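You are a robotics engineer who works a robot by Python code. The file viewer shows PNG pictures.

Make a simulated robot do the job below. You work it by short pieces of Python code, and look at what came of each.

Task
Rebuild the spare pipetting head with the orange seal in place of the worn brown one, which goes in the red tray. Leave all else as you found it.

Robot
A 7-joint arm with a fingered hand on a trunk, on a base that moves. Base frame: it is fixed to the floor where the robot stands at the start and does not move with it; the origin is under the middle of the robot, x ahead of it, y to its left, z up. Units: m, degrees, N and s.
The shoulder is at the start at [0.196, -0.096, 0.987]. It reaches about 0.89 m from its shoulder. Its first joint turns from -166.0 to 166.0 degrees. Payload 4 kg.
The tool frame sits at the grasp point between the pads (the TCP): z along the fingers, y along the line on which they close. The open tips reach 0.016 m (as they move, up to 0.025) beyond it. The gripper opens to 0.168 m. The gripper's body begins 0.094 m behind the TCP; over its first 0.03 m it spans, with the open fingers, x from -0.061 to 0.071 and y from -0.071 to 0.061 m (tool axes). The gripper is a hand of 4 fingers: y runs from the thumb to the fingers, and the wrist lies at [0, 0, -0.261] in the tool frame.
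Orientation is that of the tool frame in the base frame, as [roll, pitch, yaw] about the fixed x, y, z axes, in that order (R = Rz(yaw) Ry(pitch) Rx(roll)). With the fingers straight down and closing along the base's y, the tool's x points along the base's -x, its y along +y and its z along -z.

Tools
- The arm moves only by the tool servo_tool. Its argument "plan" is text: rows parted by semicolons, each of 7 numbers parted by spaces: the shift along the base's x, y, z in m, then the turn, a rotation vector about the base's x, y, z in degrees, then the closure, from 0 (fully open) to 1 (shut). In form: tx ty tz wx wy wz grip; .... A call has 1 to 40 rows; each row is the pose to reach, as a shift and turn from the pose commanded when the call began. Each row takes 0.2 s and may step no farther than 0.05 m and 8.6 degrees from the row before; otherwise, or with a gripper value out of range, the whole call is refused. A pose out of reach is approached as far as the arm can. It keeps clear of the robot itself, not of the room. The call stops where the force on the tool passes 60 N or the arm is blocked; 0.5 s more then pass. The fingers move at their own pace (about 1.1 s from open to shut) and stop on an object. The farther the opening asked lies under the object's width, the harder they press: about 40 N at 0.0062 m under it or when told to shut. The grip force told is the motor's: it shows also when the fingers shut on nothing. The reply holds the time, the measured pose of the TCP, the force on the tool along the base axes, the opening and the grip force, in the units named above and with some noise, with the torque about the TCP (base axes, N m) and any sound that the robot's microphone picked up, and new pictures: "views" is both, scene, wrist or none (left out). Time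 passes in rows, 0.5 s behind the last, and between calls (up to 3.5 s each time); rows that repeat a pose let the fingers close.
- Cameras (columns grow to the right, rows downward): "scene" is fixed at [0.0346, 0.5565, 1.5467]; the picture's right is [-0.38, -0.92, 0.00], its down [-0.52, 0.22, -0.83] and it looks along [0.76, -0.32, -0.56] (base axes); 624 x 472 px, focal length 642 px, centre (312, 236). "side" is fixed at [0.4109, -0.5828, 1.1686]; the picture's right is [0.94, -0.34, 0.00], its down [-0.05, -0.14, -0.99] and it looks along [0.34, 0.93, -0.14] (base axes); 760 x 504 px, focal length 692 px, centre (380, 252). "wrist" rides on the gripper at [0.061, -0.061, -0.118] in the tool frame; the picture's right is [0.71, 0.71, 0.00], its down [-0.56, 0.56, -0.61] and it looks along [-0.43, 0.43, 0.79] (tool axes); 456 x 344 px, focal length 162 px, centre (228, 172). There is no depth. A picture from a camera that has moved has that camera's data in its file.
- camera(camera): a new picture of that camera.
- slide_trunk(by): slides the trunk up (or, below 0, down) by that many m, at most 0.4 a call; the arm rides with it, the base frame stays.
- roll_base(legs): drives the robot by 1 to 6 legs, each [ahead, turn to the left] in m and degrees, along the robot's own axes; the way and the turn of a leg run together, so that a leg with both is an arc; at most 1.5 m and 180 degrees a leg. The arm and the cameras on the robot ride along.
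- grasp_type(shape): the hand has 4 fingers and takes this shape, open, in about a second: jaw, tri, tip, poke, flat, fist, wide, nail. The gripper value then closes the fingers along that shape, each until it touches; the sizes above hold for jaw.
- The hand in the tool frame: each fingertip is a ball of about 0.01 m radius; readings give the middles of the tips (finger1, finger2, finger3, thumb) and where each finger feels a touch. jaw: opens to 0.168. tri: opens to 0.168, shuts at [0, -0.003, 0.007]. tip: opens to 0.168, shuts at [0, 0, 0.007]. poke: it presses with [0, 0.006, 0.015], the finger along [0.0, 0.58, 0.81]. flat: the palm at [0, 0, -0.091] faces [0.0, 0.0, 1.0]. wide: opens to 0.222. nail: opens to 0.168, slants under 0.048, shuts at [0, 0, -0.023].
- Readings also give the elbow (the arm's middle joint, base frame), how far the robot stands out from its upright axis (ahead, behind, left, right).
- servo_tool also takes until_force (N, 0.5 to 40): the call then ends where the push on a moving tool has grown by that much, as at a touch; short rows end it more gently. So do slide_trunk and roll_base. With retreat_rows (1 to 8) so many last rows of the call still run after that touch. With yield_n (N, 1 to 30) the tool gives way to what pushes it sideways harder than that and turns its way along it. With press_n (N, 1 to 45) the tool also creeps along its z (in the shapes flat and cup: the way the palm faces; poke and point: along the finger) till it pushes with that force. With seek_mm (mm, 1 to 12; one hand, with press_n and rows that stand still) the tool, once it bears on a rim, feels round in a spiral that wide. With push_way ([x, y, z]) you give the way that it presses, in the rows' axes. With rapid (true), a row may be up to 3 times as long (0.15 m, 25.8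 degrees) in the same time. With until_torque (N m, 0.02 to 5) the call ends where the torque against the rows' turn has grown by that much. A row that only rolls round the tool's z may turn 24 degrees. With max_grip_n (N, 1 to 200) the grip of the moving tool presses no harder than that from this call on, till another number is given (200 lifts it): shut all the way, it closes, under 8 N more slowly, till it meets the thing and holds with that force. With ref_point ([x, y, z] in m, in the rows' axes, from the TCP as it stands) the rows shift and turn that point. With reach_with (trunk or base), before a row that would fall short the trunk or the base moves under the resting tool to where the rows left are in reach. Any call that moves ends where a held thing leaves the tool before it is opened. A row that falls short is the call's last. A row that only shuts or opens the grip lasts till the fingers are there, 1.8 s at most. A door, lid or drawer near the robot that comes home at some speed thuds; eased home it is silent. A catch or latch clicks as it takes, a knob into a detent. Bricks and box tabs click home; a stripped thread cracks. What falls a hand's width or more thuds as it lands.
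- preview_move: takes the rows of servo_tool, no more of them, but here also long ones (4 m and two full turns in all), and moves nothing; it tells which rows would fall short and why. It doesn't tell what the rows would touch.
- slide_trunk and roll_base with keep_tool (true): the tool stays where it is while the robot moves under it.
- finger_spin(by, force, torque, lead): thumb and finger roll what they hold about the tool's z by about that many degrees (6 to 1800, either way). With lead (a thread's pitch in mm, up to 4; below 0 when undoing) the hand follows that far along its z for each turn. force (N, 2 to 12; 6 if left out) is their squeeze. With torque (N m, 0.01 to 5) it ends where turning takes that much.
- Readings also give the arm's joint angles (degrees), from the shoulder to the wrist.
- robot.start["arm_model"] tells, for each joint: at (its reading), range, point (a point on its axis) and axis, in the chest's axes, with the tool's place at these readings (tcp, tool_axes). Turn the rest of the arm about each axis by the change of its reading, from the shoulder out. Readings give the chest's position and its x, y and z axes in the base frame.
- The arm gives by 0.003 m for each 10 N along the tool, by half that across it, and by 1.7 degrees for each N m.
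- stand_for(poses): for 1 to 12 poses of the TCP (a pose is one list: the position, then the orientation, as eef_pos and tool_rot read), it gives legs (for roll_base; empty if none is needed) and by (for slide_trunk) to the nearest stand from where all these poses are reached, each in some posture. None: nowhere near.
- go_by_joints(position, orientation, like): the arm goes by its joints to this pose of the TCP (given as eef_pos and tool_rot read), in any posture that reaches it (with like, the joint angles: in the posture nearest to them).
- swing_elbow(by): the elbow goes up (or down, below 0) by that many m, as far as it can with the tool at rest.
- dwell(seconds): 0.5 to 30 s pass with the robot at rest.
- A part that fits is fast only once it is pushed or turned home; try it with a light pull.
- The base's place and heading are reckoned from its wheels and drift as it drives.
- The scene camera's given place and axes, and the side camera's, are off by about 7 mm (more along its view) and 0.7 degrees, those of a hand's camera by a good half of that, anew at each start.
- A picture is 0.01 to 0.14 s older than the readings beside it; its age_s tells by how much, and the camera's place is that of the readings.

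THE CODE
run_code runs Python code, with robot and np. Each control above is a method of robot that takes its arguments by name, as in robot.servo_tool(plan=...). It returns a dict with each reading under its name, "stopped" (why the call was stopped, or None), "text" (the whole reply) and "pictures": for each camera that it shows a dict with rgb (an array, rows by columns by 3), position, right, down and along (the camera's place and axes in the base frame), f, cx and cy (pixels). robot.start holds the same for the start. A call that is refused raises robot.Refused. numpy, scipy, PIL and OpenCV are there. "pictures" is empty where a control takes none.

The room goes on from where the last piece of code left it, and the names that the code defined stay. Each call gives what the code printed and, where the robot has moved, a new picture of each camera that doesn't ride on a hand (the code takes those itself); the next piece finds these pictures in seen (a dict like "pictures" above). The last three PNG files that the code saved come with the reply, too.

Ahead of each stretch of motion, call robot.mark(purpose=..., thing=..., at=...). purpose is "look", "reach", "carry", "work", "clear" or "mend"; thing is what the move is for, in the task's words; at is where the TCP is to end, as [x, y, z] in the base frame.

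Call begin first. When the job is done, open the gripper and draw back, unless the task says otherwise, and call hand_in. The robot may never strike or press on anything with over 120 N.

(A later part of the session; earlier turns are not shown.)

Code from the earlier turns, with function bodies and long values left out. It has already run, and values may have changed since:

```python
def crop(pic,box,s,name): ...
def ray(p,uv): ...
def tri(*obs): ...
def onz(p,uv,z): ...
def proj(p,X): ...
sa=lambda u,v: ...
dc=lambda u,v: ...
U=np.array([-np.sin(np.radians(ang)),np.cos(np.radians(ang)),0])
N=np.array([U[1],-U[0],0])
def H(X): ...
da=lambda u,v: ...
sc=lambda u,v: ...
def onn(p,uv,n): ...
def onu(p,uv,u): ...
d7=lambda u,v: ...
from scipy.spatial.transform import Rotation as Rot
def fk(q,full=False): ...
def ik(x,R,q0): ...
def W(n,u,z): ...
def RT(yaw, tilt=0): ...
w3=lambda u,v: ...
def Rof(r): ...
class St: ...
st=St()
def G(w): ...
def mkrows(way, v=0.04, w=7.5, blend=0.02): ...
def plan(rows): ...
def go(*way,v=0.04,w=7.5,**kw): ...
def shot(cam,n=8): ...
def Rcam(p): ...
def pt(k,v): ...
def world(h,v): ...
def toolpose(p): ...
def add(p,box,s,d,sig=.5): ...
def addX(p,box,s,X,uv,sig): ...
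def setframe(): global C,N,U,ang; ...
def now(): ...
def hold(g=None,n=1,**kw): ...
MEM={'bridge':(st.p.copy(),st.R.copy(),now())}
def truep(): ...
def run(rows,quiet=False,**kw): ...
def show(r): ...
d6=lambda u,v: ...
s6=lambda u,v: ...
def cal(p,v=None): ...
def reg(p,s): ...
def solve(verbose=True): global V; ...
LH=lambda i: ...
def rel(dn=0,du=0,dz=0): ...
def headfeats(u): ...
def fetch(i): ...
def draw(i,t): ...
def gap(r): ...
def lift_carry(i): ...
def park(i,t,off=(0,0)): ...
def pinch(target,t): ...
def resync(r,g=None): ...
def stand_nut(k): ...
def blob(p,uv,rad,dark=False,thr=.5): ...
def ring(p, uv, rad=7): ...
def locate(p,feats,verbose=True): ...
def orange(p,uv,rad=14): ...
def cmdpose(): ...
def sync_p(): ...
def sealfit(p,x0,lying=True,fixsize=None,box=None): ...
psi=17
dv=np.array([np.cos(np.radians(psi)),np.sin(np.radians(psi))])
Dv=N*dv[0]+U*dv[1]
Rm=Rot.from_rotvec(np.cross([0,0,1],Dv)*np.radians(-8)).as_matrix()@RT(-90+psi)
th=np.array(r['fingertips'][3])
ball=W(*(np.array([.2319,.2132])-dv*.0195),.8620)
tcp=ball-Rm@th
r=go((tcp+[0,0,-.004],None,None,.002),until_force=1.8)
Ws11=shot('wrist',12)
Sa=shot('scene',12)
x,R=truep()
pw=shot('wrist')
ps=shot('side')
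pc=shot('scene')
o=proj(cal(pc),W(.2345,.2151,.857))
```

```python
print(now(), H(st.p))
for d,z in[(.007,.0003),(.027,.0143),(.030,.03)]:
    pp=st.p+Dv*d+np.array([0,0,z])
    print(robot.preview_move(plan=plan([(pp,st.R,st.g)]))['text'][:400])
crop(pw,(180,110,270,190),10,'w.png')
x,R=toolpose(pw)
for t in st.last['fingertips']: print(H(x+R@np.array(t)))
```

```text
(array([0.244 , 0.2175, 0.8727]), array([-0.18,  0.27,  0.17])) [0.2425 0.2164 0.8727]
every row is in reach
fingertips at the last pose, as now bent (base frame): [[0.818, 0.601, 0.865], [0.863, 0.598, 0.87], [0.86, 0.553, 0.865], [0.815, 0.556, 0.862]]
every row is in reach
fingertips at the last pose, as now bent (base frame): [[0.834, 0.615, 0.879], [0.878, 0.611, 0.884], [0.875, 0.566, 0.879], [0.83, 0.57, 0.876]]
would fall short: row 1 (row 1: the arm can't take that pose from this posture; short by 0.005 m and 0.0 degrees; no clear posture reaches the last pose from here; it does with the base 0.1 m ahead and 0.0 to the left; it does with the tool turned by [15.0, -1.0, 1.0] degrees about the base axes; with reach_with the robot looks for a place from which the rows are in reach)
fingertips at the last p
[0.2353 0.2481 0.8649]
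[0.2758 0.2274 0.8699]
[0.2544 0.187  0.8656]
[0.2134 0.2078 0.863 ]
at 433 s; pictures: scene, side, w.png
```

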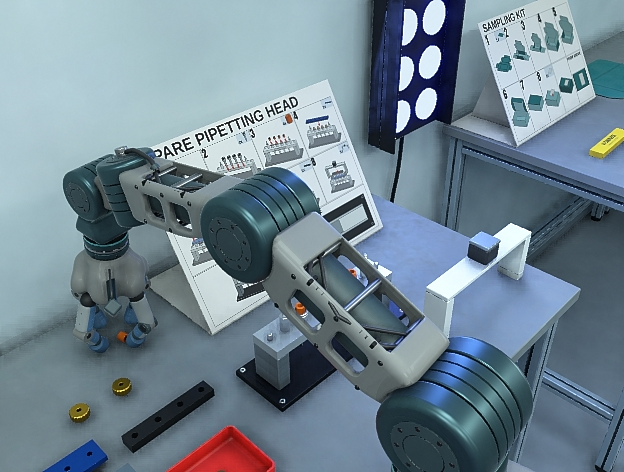

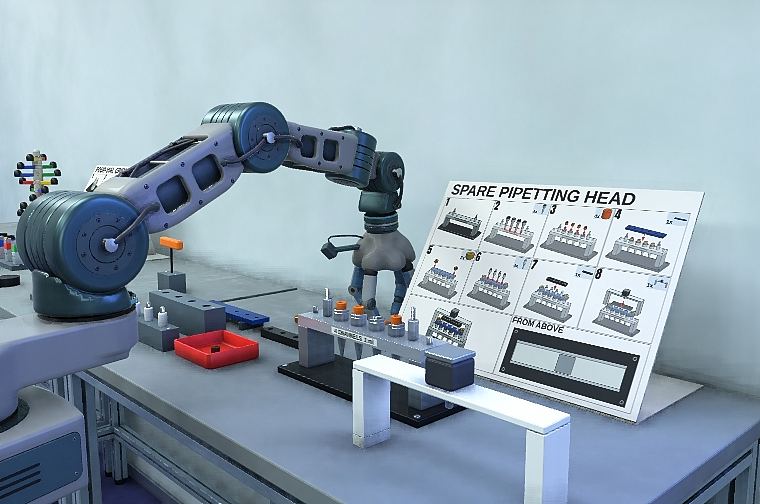

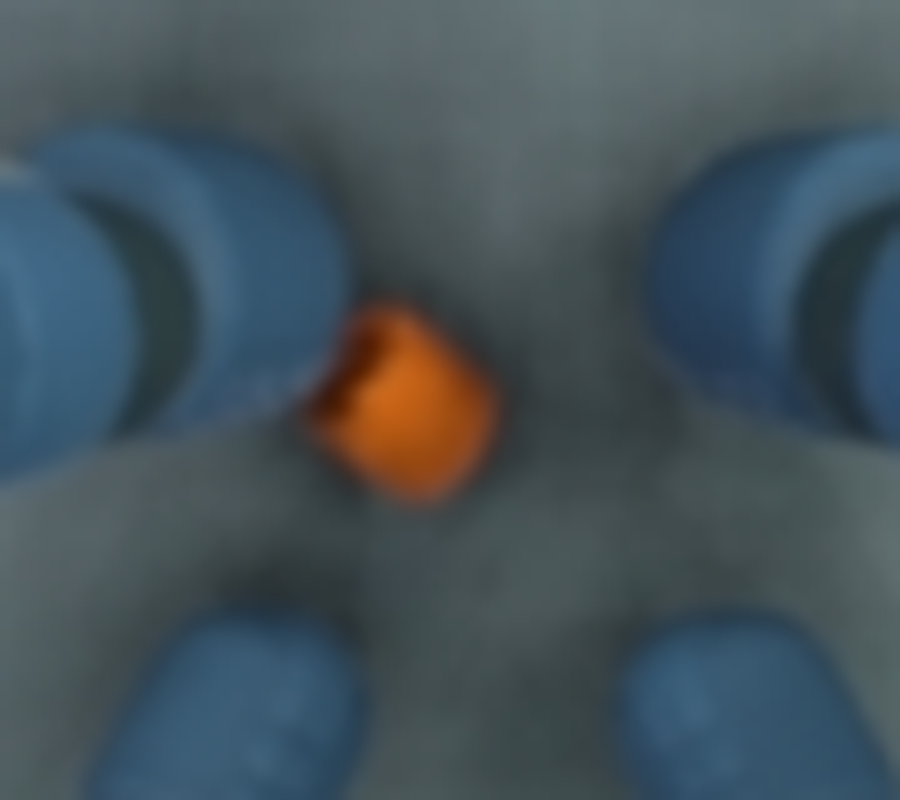

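```python
p0=st.p.copy()
path=[(3,.4),(7,.4),(11,2.6),(15,5.1),(19,7.6),(22,9.8),(25,12.3),(26.5,13.8)]
rows=[(p0+Dv*a/1000+np.array([0,0,b/1000]),st.R,st.g) for a,b in path]
robot.mark(purpose='mend',thing='orange seal',at=list(map(float,rows[-1][0])))
r=run(rows)
pw=shot('wrist');pc=shot('scene')
crop(pw,(160,90,300,210),7,'w.png');crop(pc,(70,290,170,370),9,'c.png')
```

```text
t 435.1 H [0.2678 0.2248 0.8865] cmd [0.2678 0.2242 0.8865] rot err [-0.1  0.2  0.2] F [ 0.1 -0.  -0.3] T [-0.01 -0.03  0.  ] open 0.0453 gf 0.1
   tips [[0.0318, -0.0003, 0.0078], [0.0, 0.0326, 0.0072], [-0.0323, 0.0, 0.0071], [-0.0003, -0.0331, 0.0053]] q [ 8.  2. 69. 24. -8. 79. -3.] chest 1.0651
at 435 s; pictures: scene, side, w.png, c.png
```

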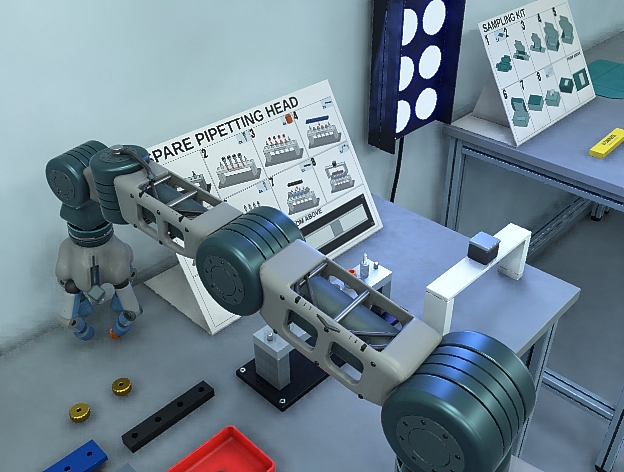

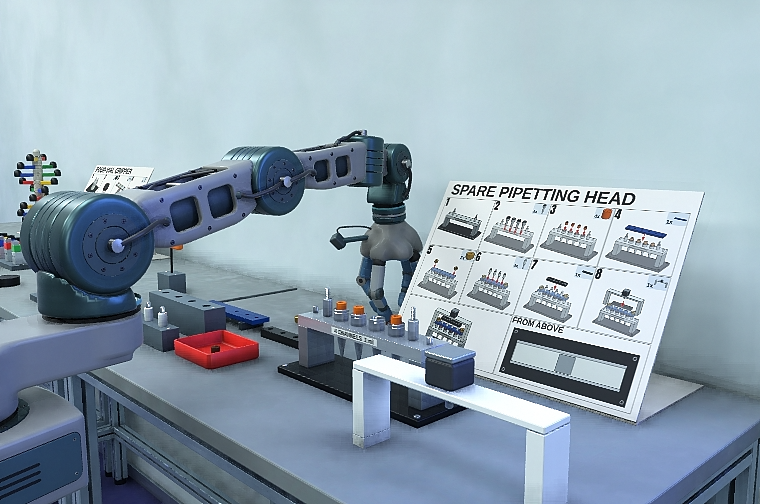

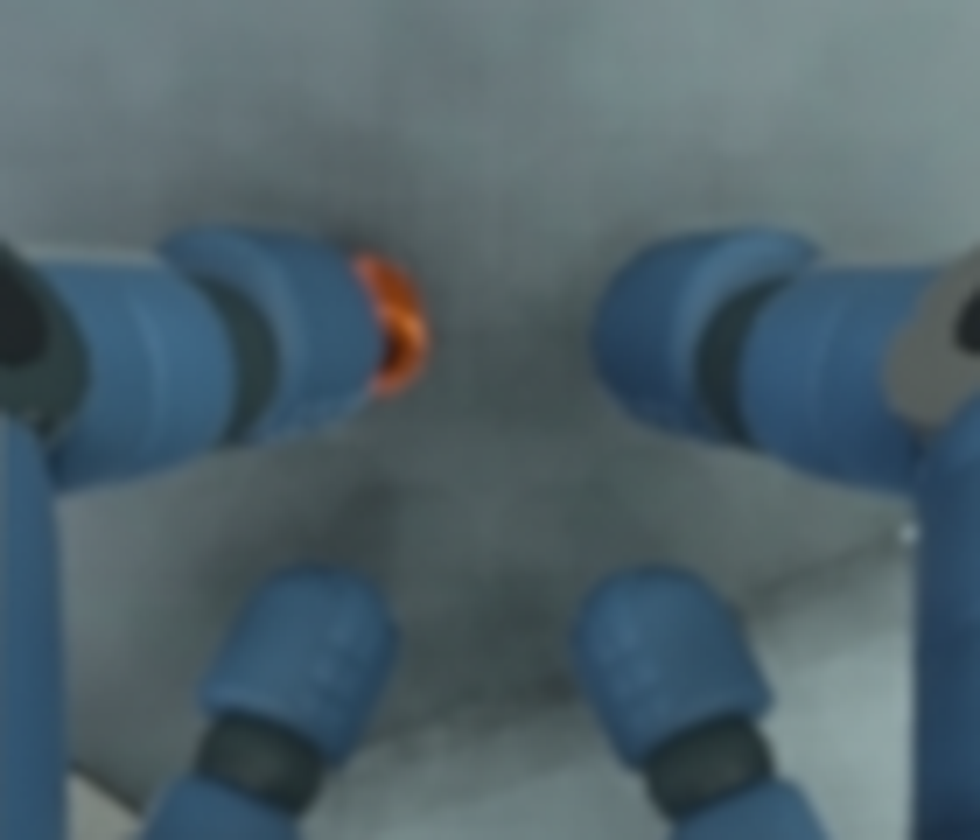

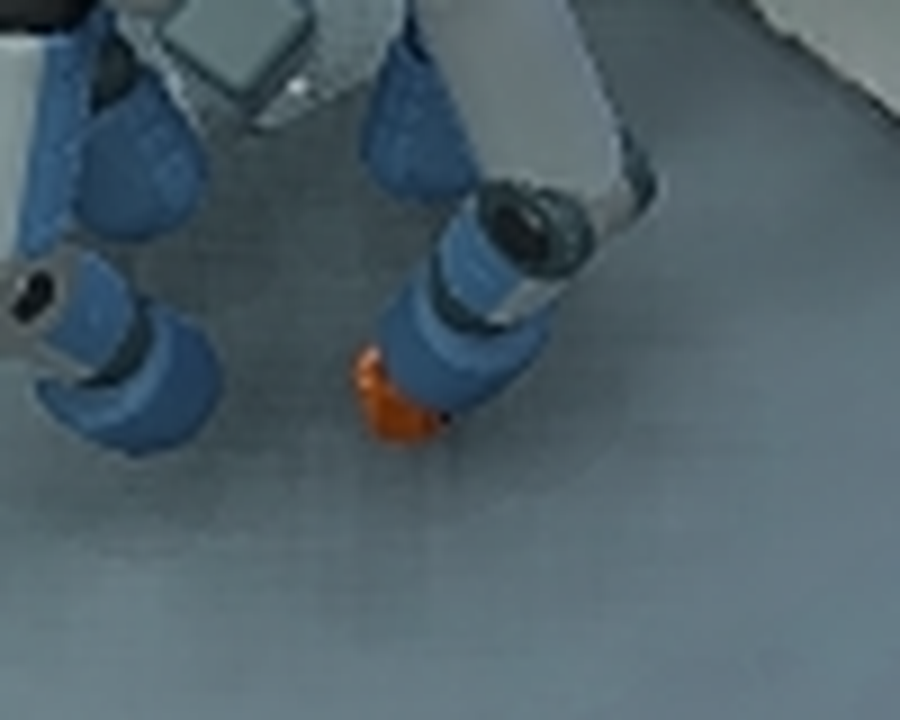

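```python
for t in(0,1,1.5,2,2.5,3):
    for z in(.868,.886):
        tx=robot.preview_move(plan=plan([(W(.2465,.218,z),RT(-45,t),st.g)]))['text'];print(t,z,tx[:110].replace('\n',' '))
c=cal(pw)
print(H(onz(c,np.array([160+385/7,90+345/7]),.863)))
```

```text
0 0.868 would fall short: row 1 (row 1: the arm can't take that pose from this posture; short by 0.02 m and 22.0 degre
0 0.886 would fall short: row 1 (row 1: the arm can't take that pose from this posture; short by 0.014 m and 21.0 degr
1 0.868 would fall short: row 1 (row 1: the arm can't take that pose from this posture; short by 0.013 m and 14.0 degr
1 0.886 would fall short: row 1 (row 1: the arm can't take that pose from this posture; short by 0.016 m and 21.0 degr
1.5 0.868 every row is in reach fingertips at the last pose, as now bent (base frame): [[0.807, 0.587, 0.86], [0.848, 0.
1.5 0.886 would fall short: row 1 (row 1: the arm can't take that pose from this posture; short by 0.012 m and 18.0 degr
2 0.868 every row is in reach fingertips at the last pose, as now bent (base frame): [[0.807, 0.587, 0.86], [0.848, 0.
2 0.886 every row is in reach fingertips at the last pose, as now bent (base frame): [[0.807, 0.587, 0.878], [0.848, 0
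2.5 0.868 every row is in reach fingertips at the last pose, as now bent (base frame): [[0.807, 0.587, 0.859], [0.848, 0
2.5 0.886 every row is in reach fingertips at the last pose, as now bent (base frame): [[0.807, 0.587, 0.877], [0.848, 0
3 0.868 every row is in reach fingertips at the last pose, as now bent (base frame): [[0.807, 0.587, 0.859], [0.848, 0
3 0.886 every row is in reach fingertips at the last pose, as now bent (base frame): [[0.807, 0.587, 0.877], [0.848, 0
[0.2494 0.2219 0.863 ]
at 435 s; pictures: scene, side
```

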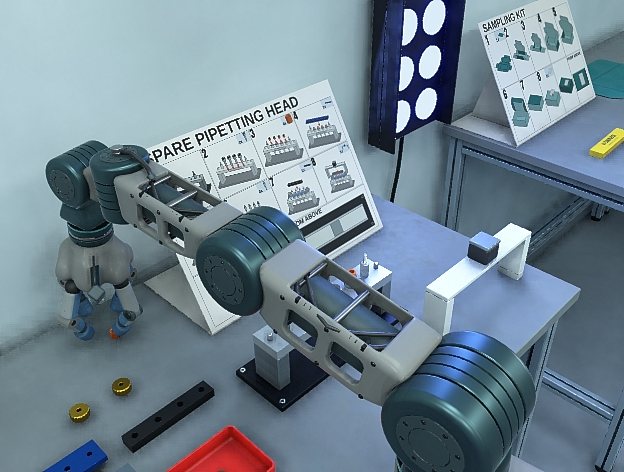

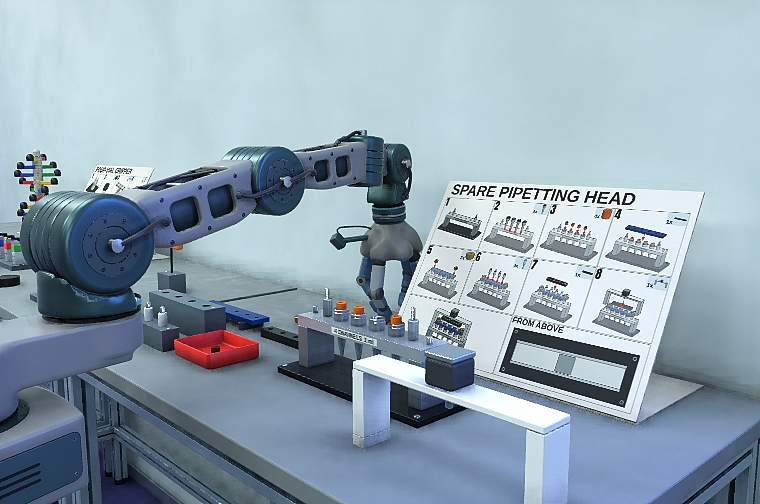

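```python
robot.mark(purpose='reach',thing='orange seal',at=list(map(float,W(.248,.220,.868))))
rows=mkrows([(W(.259,.2225,.890),None,None,.015),(W(.2475,.220,.887),RT(-45,2.7),None)],v=.02,w=6)
rows=[(p,R,st.g if i<3 else G(.032)) for i,(p,R,g) in enumerate(rows)]
print(robot.preview_move(plan=plan(rows))['text'][:60],len(rows))
r=run(rows)
pw=shot('wrist');pc=shot('scene')
crop(pw,(160,90,300,210),7,'w.png');crop(pc,(70,290,170,370),9,'c.png')
print(sealfit(pw,np.array([.249,.221,18,.0136,.013]),lying=False))
```

```text
every row is in reach
fingertips at the last pose, as now be 7
t 437.1 H [0.2471 0.2197 0.8872] cmd [0.2475 0.22   0.887 ] rot err [ 0.   0.2 -0.1] F [-0.4 -0.4  0.3] T [0.03 0.01 0.03] open 0.0319 gf 0.1
   tips [[0.0255, 0.0004, 0.0056], [0.0004, 0.025, 0.0056], [-0.025, 0.0006, 0.0059], [0.0003, -0.0267, 0.0071]] q [  9.  -2.  72.  19.   4.  87. -40.] chest 1.0672
(array([ 0.2505,  0.2192, 17.9999,  0.015 ,  0.0117]), np.float64(0.030543304922861513))
at 437 s; pictures: scene, side, w.png, c.png
```

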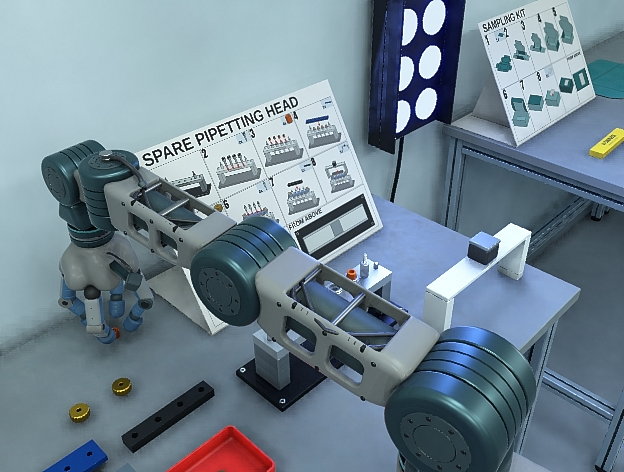

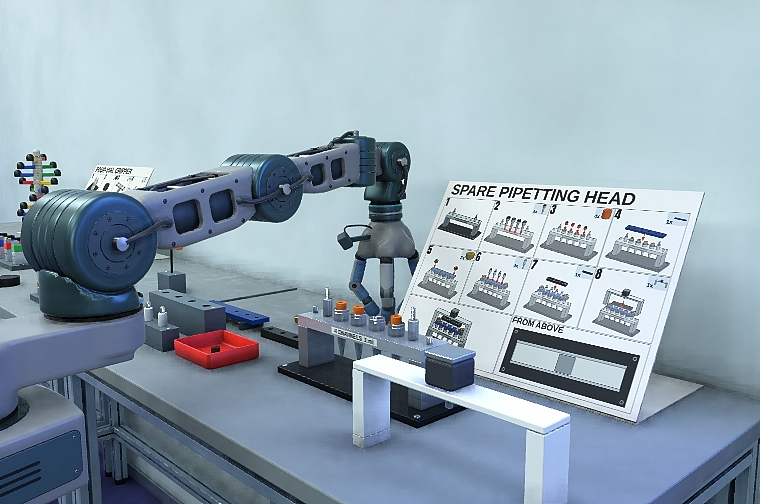

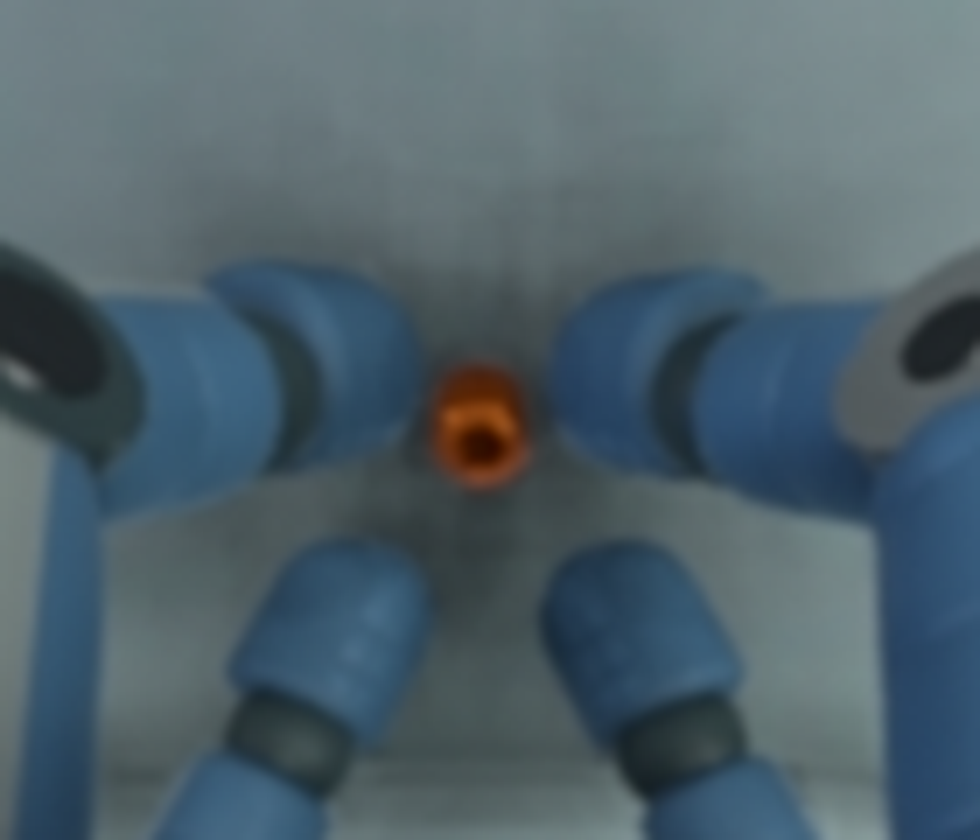

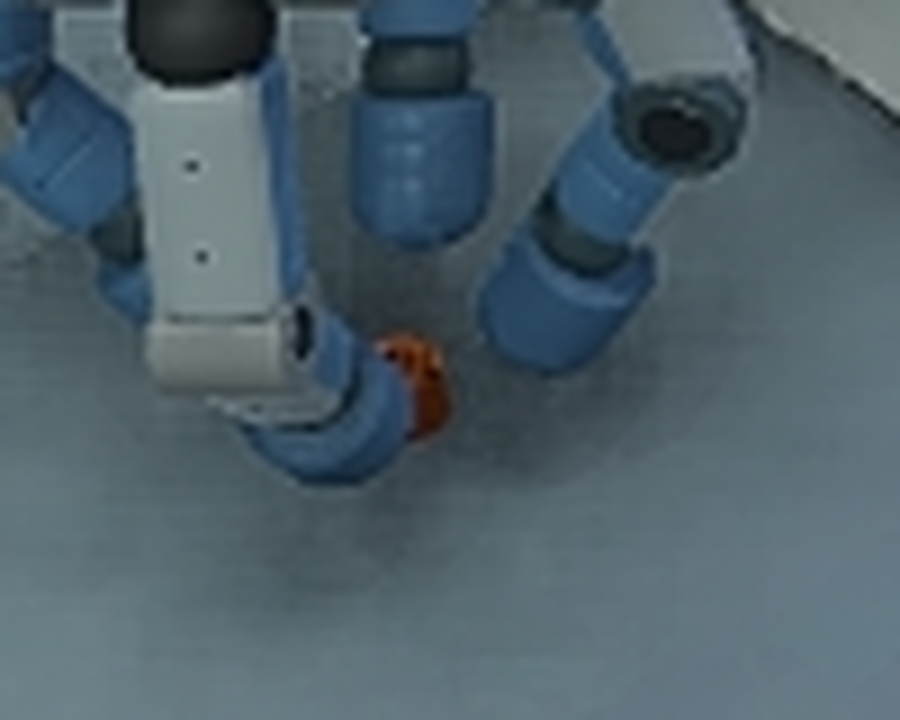

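```python
x=H(toolpose(pw)[0]);print(x, H(st.p))
sf=sealfit(pw,np.array([.249,.221,18,.0136,.013]),lying=False)[0]
e=sf[:2]-x[:2];e[0]-=.0004;print(e)
tg=rel(e[0],e[1],0);h=H(tg)
rows=mkrows([(W(h[0],h[1],.874),RT(-45,2.7),None),(W(h[0],h[1],.865),None,None,.003)],v=.01)
print(robot.preview_move(plan=plan(rows))['text'][:60],len(rows))
r=run(rows,until_force=2)
pw=shot('wrist');pc=shot('scene')
crop(pw,(180,110,280,200),9,'w.png');crop(pc,(70,290,170,370),9,'c.png')
print(H(toolpose(pw)[0]),sealfit(pw,np.array([.249,.221,18,.0136,.013]),lying=False))
```

```text
[0.2471 0.2197 0.8872] [0.2475 0.22   0.887 ]
[ 0.003  -0.0005]
every row is in reach
fingertips at the last pose, as now be 6
t 438.9 H [0.25   0.22   0.8691] cmd [0.2505 0.2195 0.8691] rot err [ 0.2  0.1 -0.1] F [-0.7  0.7  1.4] T [-0.01  0.02  0.  ] open 0.0318 gf 0.1
   tips [[0.0255, 0.0004, 0.0056], [-0.0008, 0.0246, 0.0067], [-0.025, 0.0006, 0.0059], [-0.0003, -0.0249, 0.0074]] q [  7.   1.  74.  19.   3.  85. -39.] chest 1.0694
   > touch: [-, -, -, [0.0059, -0.0262, 0.0181]]
   > stopped in row 6: the force on the tool changed by as much as was asked; the commanded pose now lies on the row's line, as far along as the tool got
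[0.25   0.22   0.8691] (array([ 0.2507,  0.2199, 18.    ,  0.0166,  0.0124]), np.float64(0.08281469680854382))
at 439 s; pictures: scene, side, w.png, c.png
```

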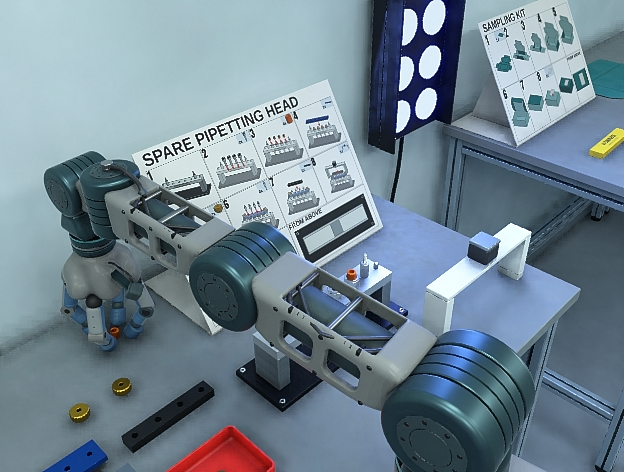

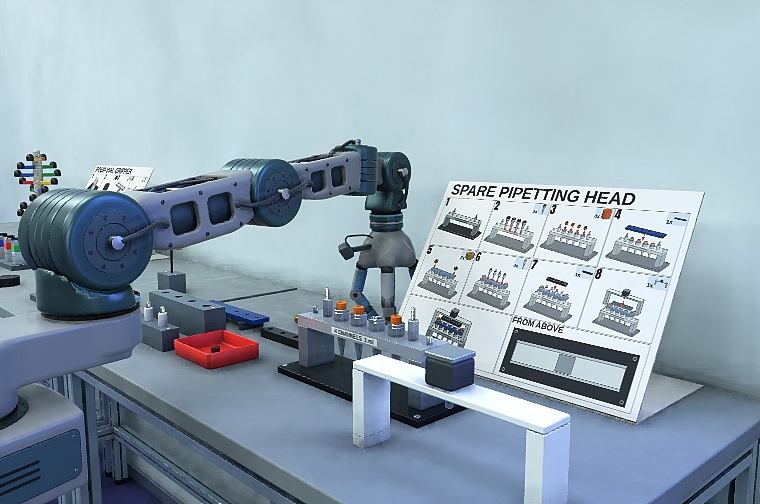

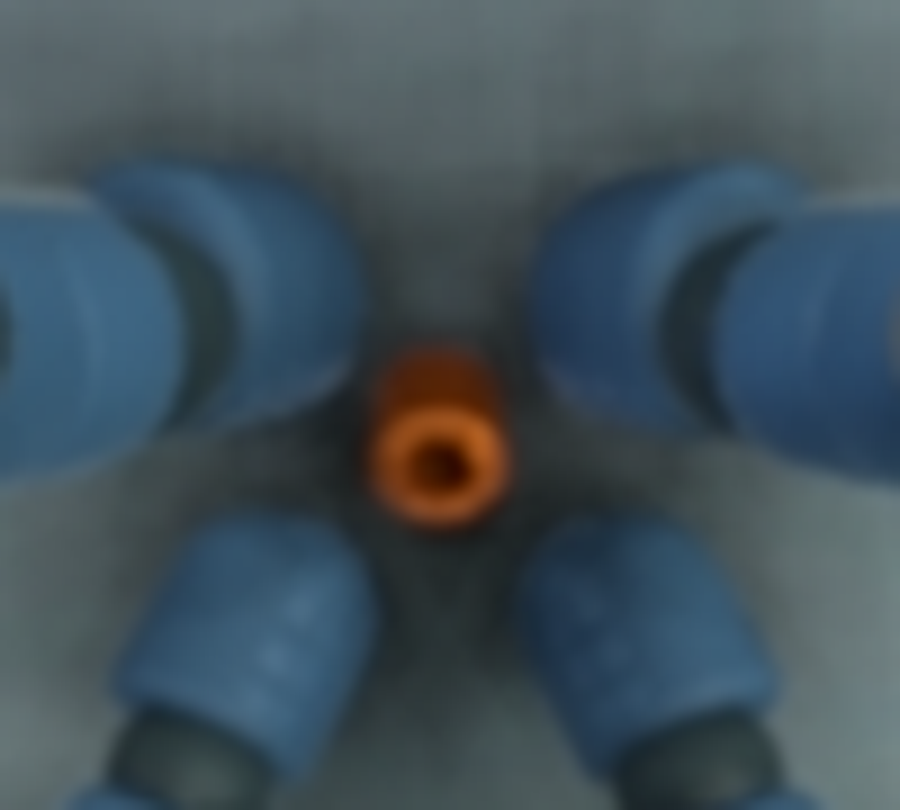

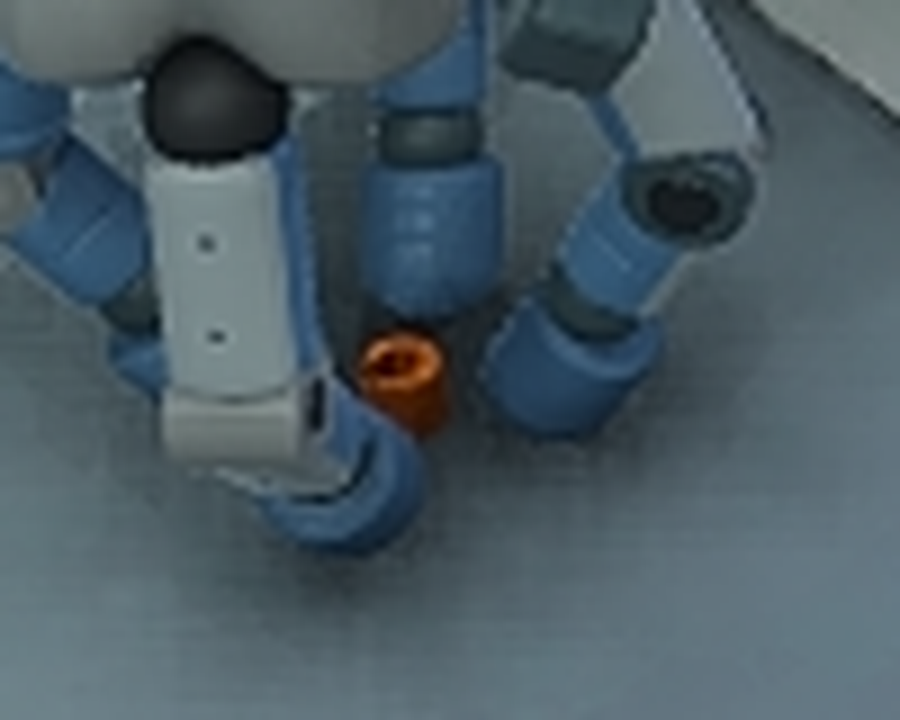

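```python
p=rel(.0002,0,-.0012)
r=run([(p,st.R,st.g),(p,st.R,1.),(p,st.R,1.)],max_grip_n=6)
pw=shot('wrist');pc=shot('scene')
crop(pw,(180,110,280,200),9,'w.png');crop(pc,(70,290,170,370),9,'c.png')
```

```text
t 440.1 H [0.2501 0.2208 0.8691] cmd [0.2507 0.2195 0.8679] rot err [ 0.2  0.1 -0.1] F [-0.8 -0.4  2.7] T [0.06 0.03 0.04] open 0.0065 gf 5.4
   tips [[0.0135, 0.0004, 0.0072], [0.0006, 0.014, 0.0074], [-0.015, 0.0, 0.0066], [0.0002, -0.0141, 0.0073]] q [  8.   1.  74.  18.   2.  85. -39.] chest 1.0694
   > mean force: [-0.34, -0.63, 2.53]
   > touch: [[0.0084, -0.0006, 0.011], [-0.0012, 0.0083, 0.0068], [-0.0068, -0.0012, 0.0068], [0.0019, -0.0074, 0.0084]]
at 440 s; pictures: scene, side, w.png, c.png
```

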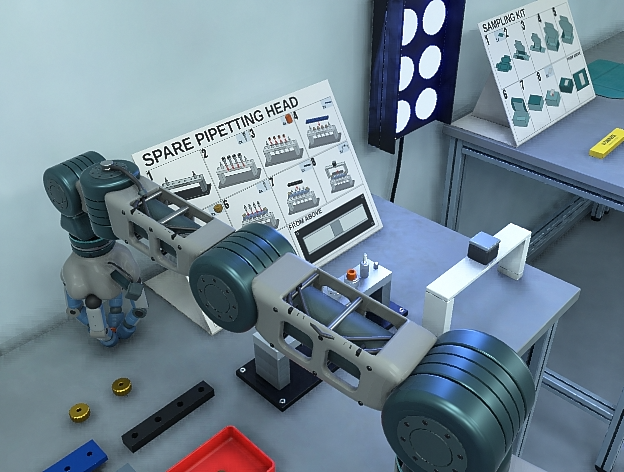

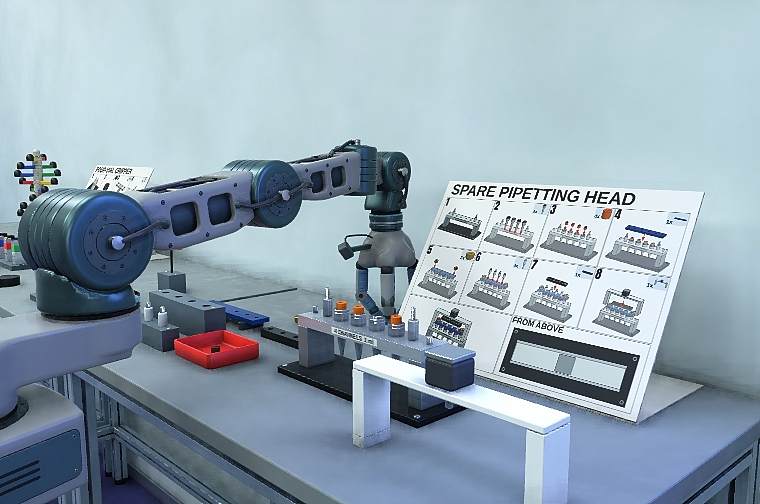

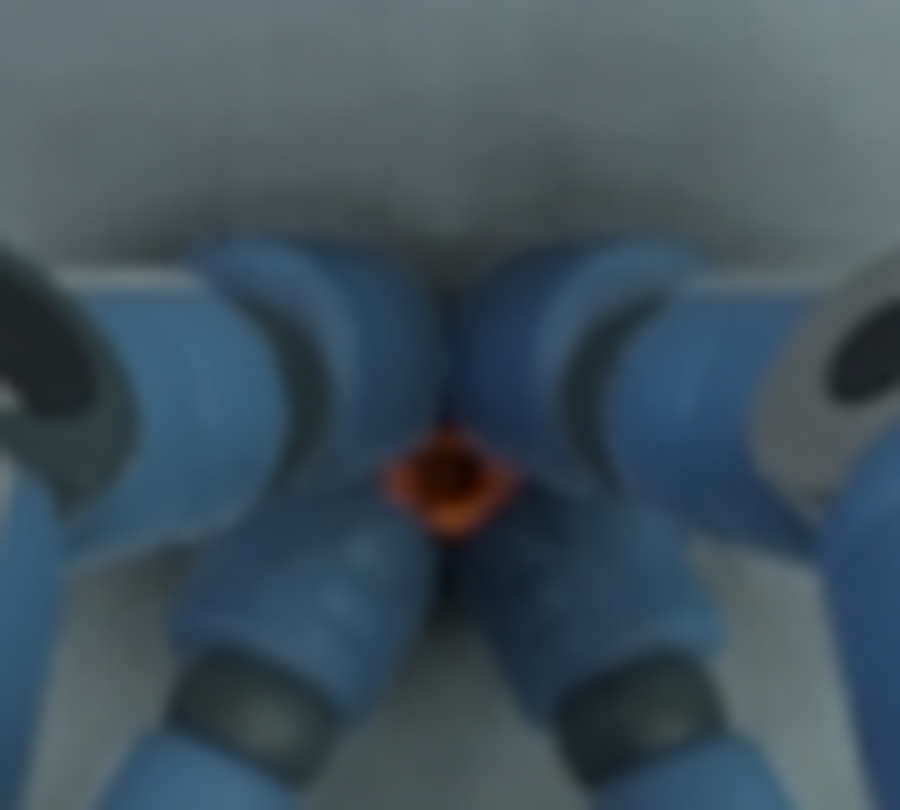

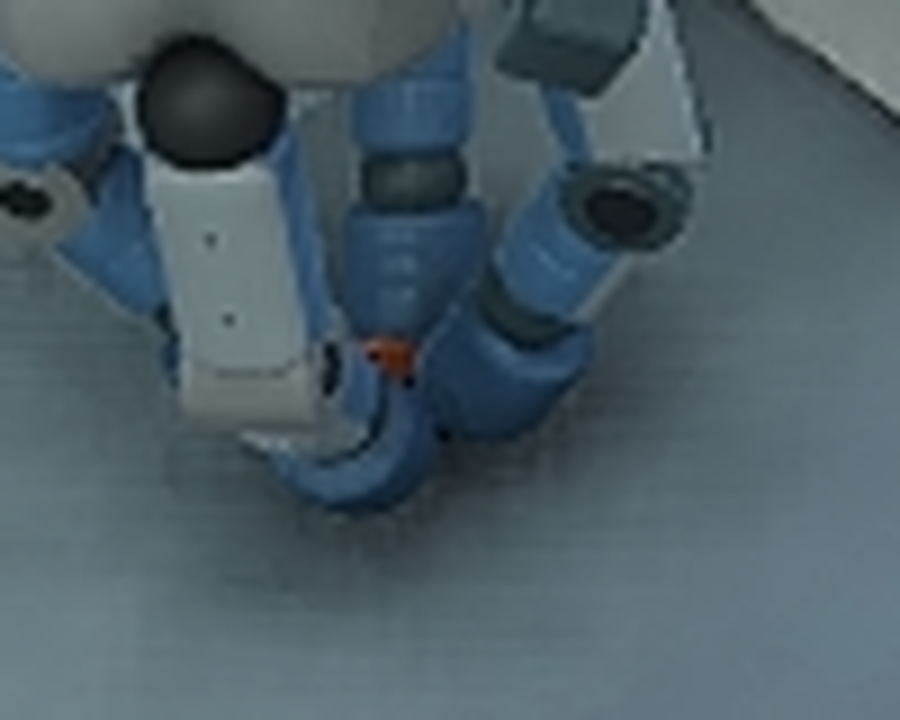

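```python
robot.mark(purpose='carry',thing='orange seal',at=list(map(float,W(0,-.018,.964))))
Wg=pw
rows=mkrows([(rel(0,0,.007),None,None,.004),(W(.235,.218,.900),None,None,.015)],v=.02)
print(robot.preview_move(plan=plan(rows))['text'][:30],len(rows))
r=run(rows)
pw=shot('wrist');pc=shot('scene');ps=shot('side')
crop(pw,(180,110,280,200),9,'w.png');crop(pc,(70,280,170,370),9,'c.png');crop(ps,(340,250,440,340),9,'s.png')
```

```text
every row is in reach
fingerti 5
t 441.8 H [0.2343 0.2197 0.9   ] cmd [0.235 0.218 0.9  ] rot err [ 0.2  0.2 -0.1] F [0.3 0.2 0.5] T [ 0.    0.01 -0.03] open 0.007 gf 6.1
   tips [[0.0135, 0.0004, 0.0072], [-0.0005, 0.0139, 0.0077], [-0.014, 0.0, 0.0072], [-0.0006, -0.0125, 0.0076]] q [ -6.  19.  65.  29.   0.  83. -41.] chest 1.069
   > touch: [[0.0052, 0.0012, 0.0071], [-0.001, 0.0071, 0.0068], [-0.0064, -0.0014, 0.0074], [0.0008, -0.0052, 0.0075]]
at 442 s; pictures: scene, side, w.png, c.png, s.png
```

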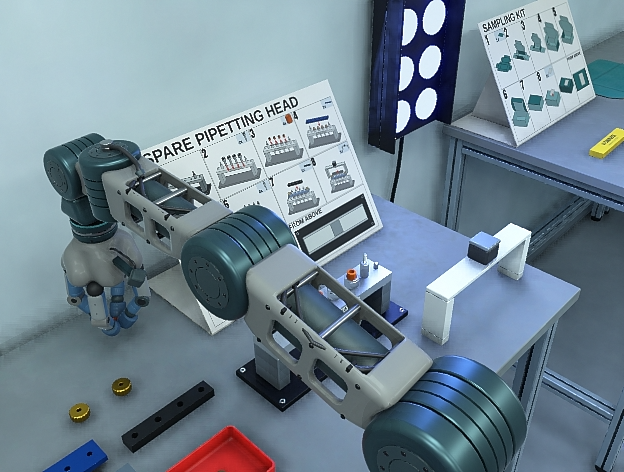

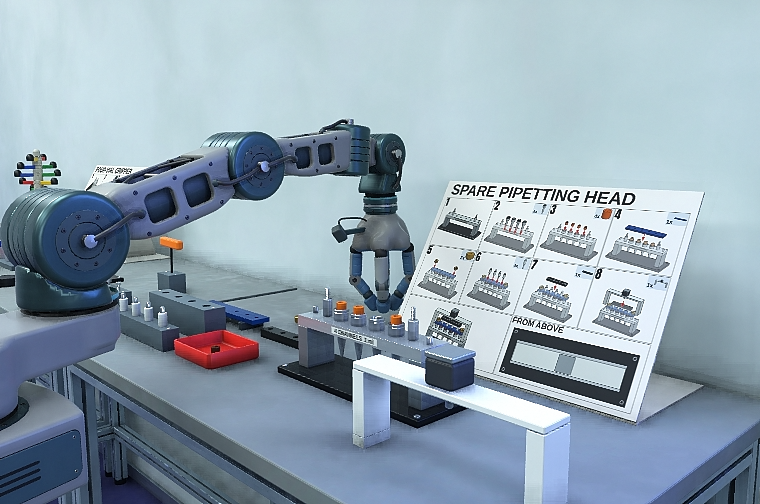

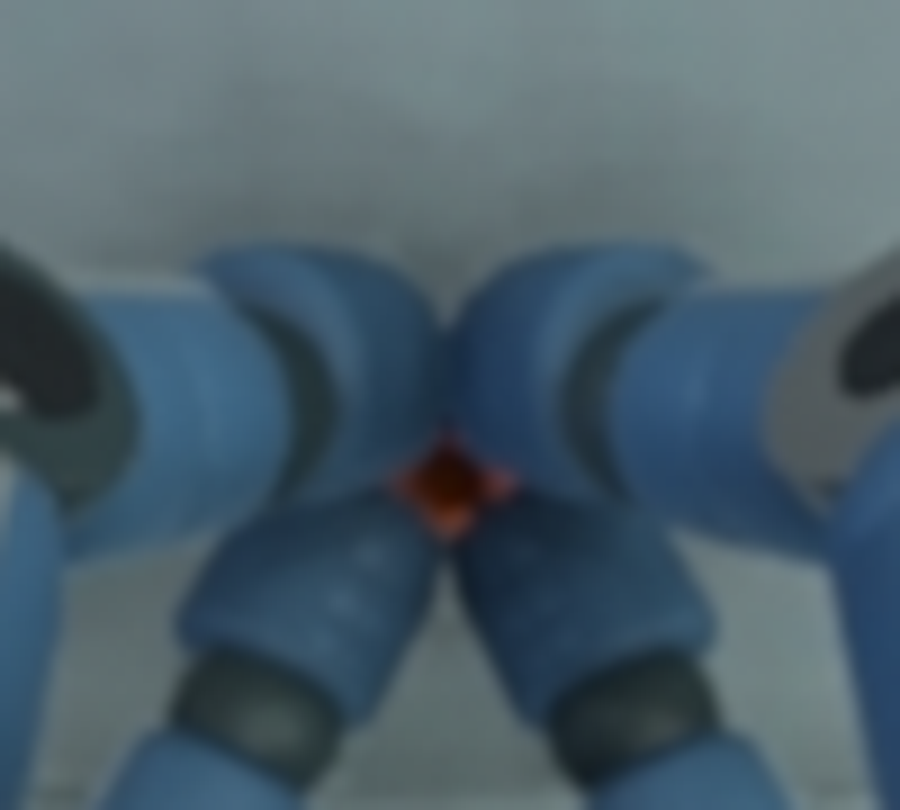

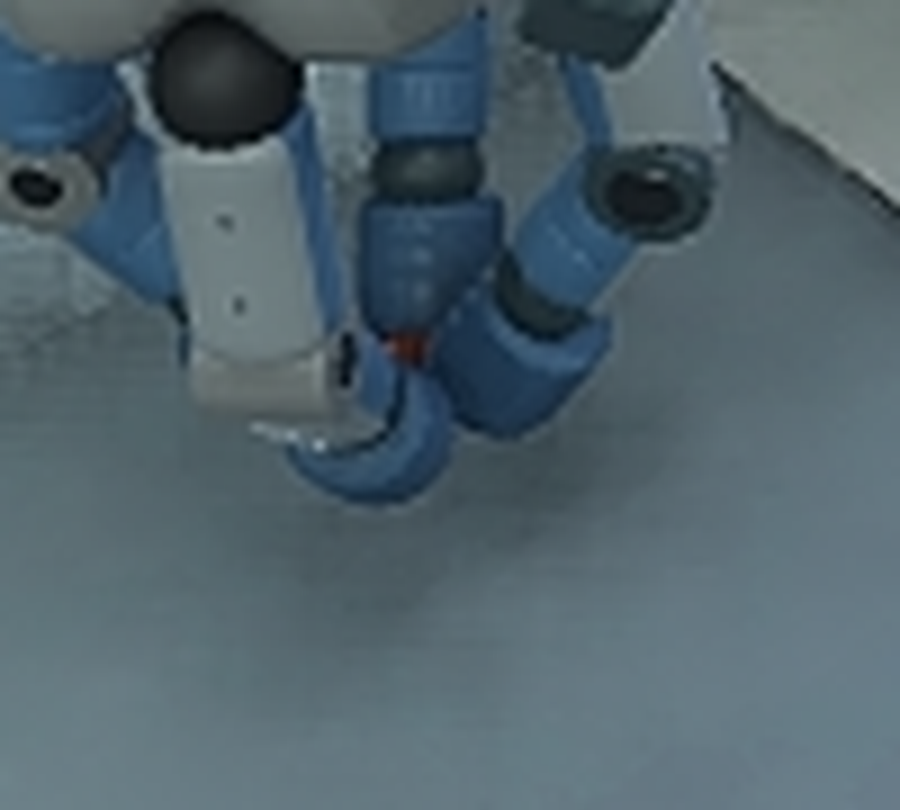

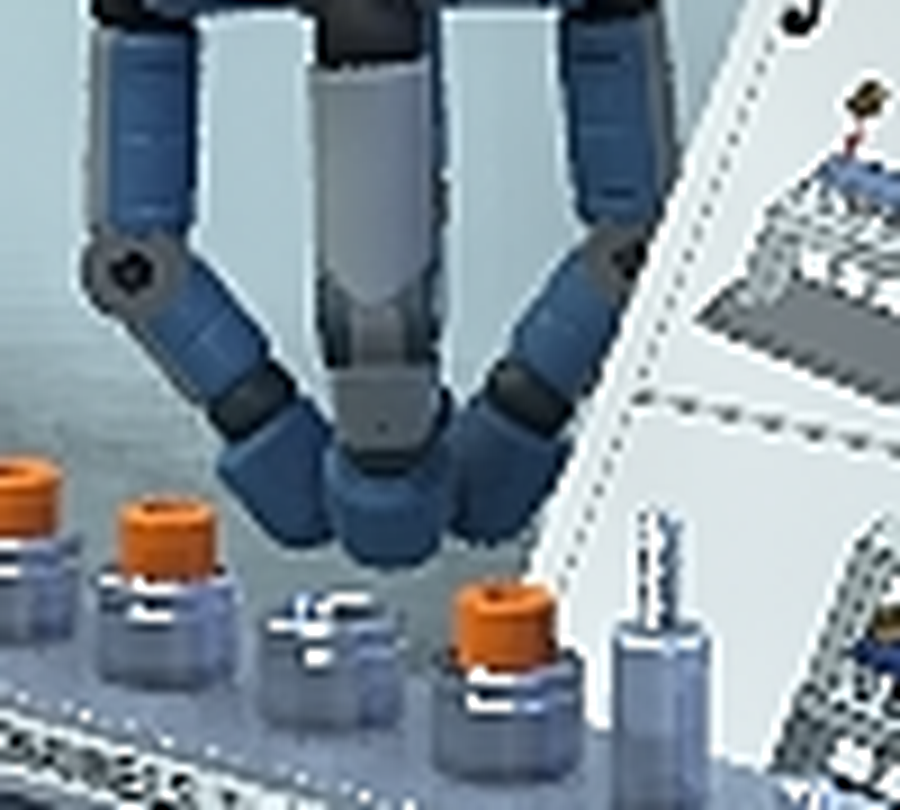

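```python
rows=mkrows([(W(.14,.215,.955),None,None),(W(.04,.13,1.012),None,None),(W(.002,.01,1.012),RT(-45,2),None),(W(-.0005,-.0195,1.0),None,None,.025),(W(-.0005,-.0195,.984),None,None,.015)],v=.035)
print(robot.preview_move(plan=plan(rows))['text'][:30],len(rows))
r=run(rows)
pw=shot('wrist');pc=shot('scene');ps=shot('side')
crop(pw,(100,20,356,240),4,'w.png');crop(ps,(320,260,430,360),9,'s.png')
```

```text
every row is in reach
fingerti 15
t 445.3 H [-0.0003 -0.0183  0.9843] cmd [-0.0005 -0.0195  0.984 ] rot err [0.  0.1 0. ] F [ 0.3 -1.   0. ] T [-0.02  0.01 -0.02] open 0.007 gf 5.1
   tips [[0.0126, 0.0001, 0.0064], [-0.0005, 0.0139, 0.0077], [-0.014, 0.0, 0.0072], [-0.0006, -0.0125, 0.0076]] q [-27.  81.  23.  84.  -4.  71. -78.] chest 1.0699
   > touch: [[0.0058, 0.0008, 0.0068], [-0.0014, 0.0071, 0.0071], [-0.007, -0.001, 0.0064], [0.0008, -0.0061, 0.0074]]
at 445 s; pictures: scene, side, w.png, s.png
```

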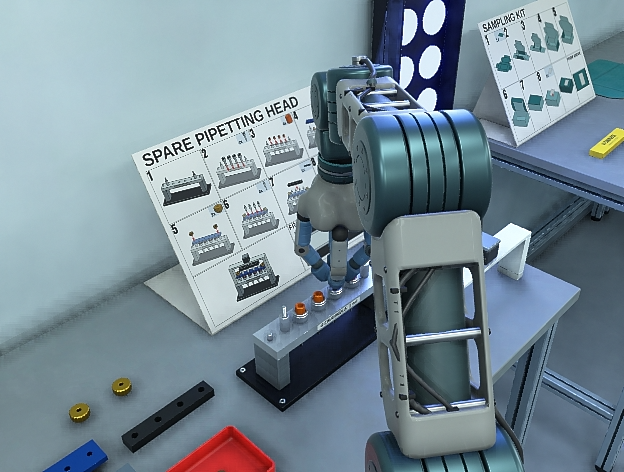

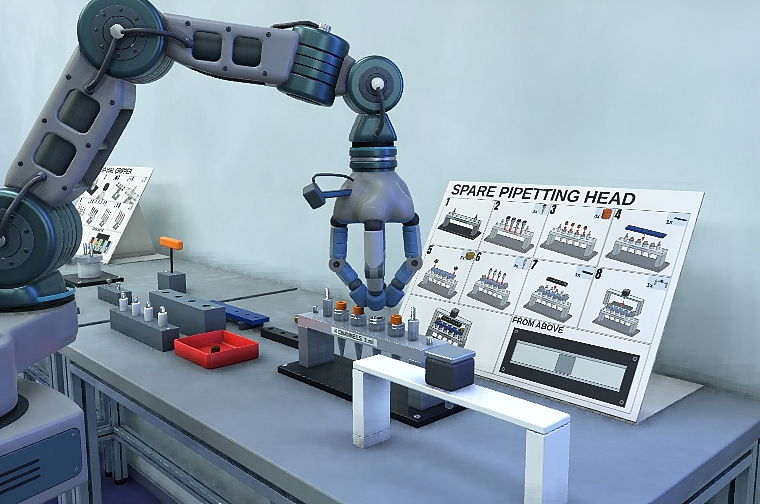

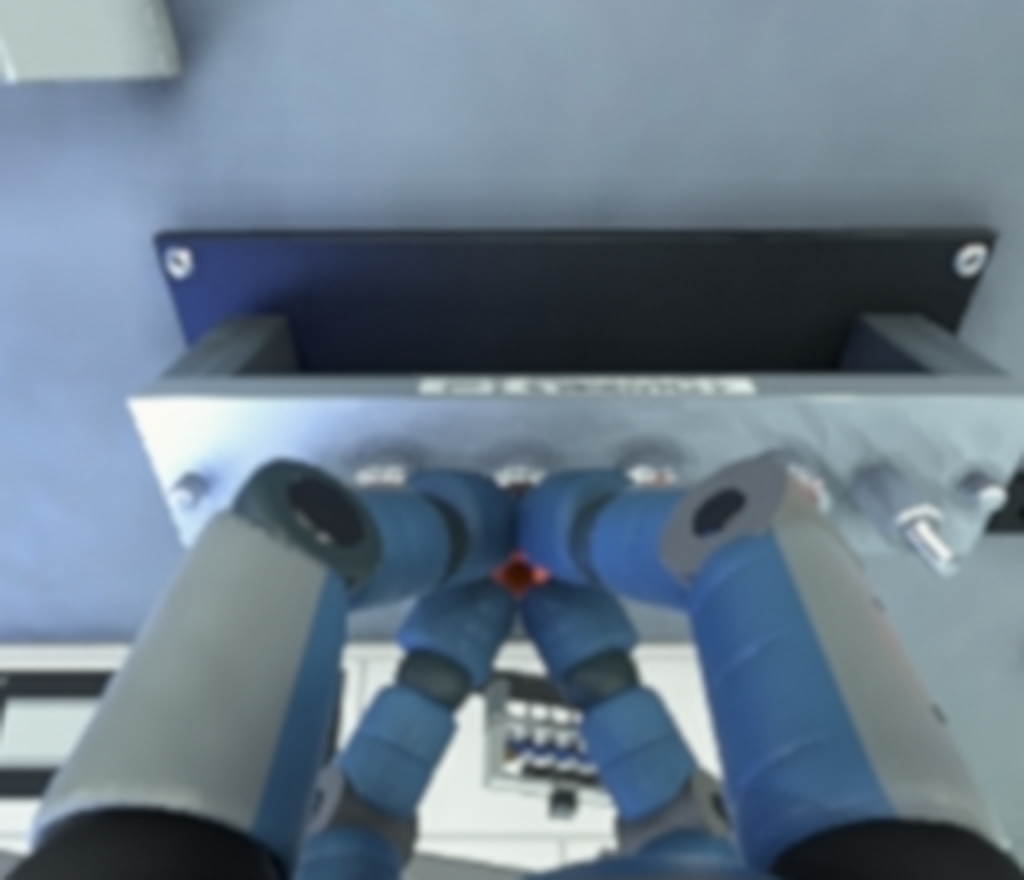

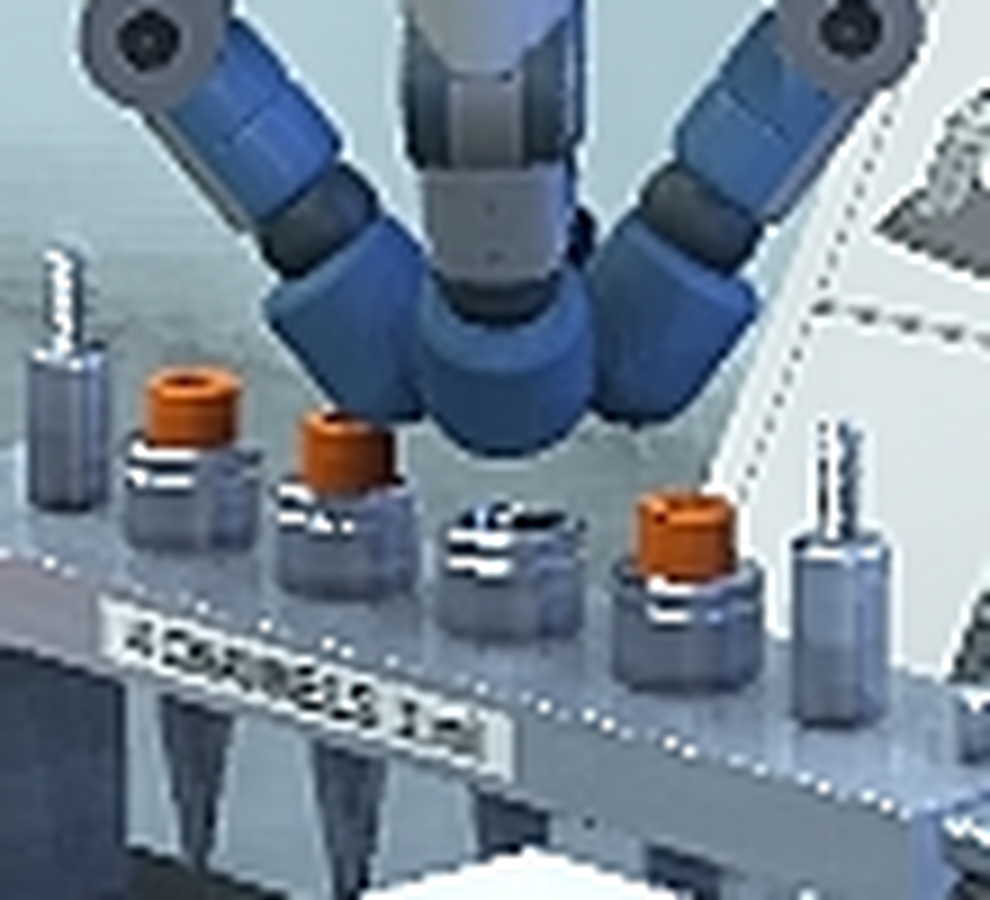

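```python
t=locate(pw,[('screwFL',6,0),('screwFR',6,0)])
c=cal(pw);x,R=toolpose(pw)
uv=blob(pw,np.array([229.3,163.5]),2.6,True);print(uv)
for dz in(.005,.006,.007,.008):
    print(dz,H(onz(c,uv,x[2]-dz))-H(x))
print(H(st.p))
T=np.array(st.last['fingertips']).mean(0);print(H(x+R@T)-H(x))
print(MEM['seal'])
crop(pw,(205,140,255,185),18,'w.png')
```

```text
located [-0.0012 -0.0191  0.9846] read [-0.0003 -0.0183  0.9843] drot [-0.02  0.03 -0.15] res [ 0.   0.1 -0.1 -0.1]
[229.6435 163.4454]
0.005 [-0.0001  0.0006 -0.005 ]
0.006 [ 0.0007  0.0006 -0.006 ]
0.007 [ 0.0014  0.0006 -0.007 ]
0.008 [ 0.0022  0.0006 -0.008 ]
[-0.0005 -0.0195  0.984 ]
[ 0.0009 -0.0002 -0.0072]
(array([0.7047, 0.2601, 0.963 ]), array([[-0.9309,  0.3653,  0.    ],
       [ 0.3653,  0.9309,  0.    ],
       [ 0.    ,  0.    , -1.    ]]))
at 445 s; pictures: w.png
```

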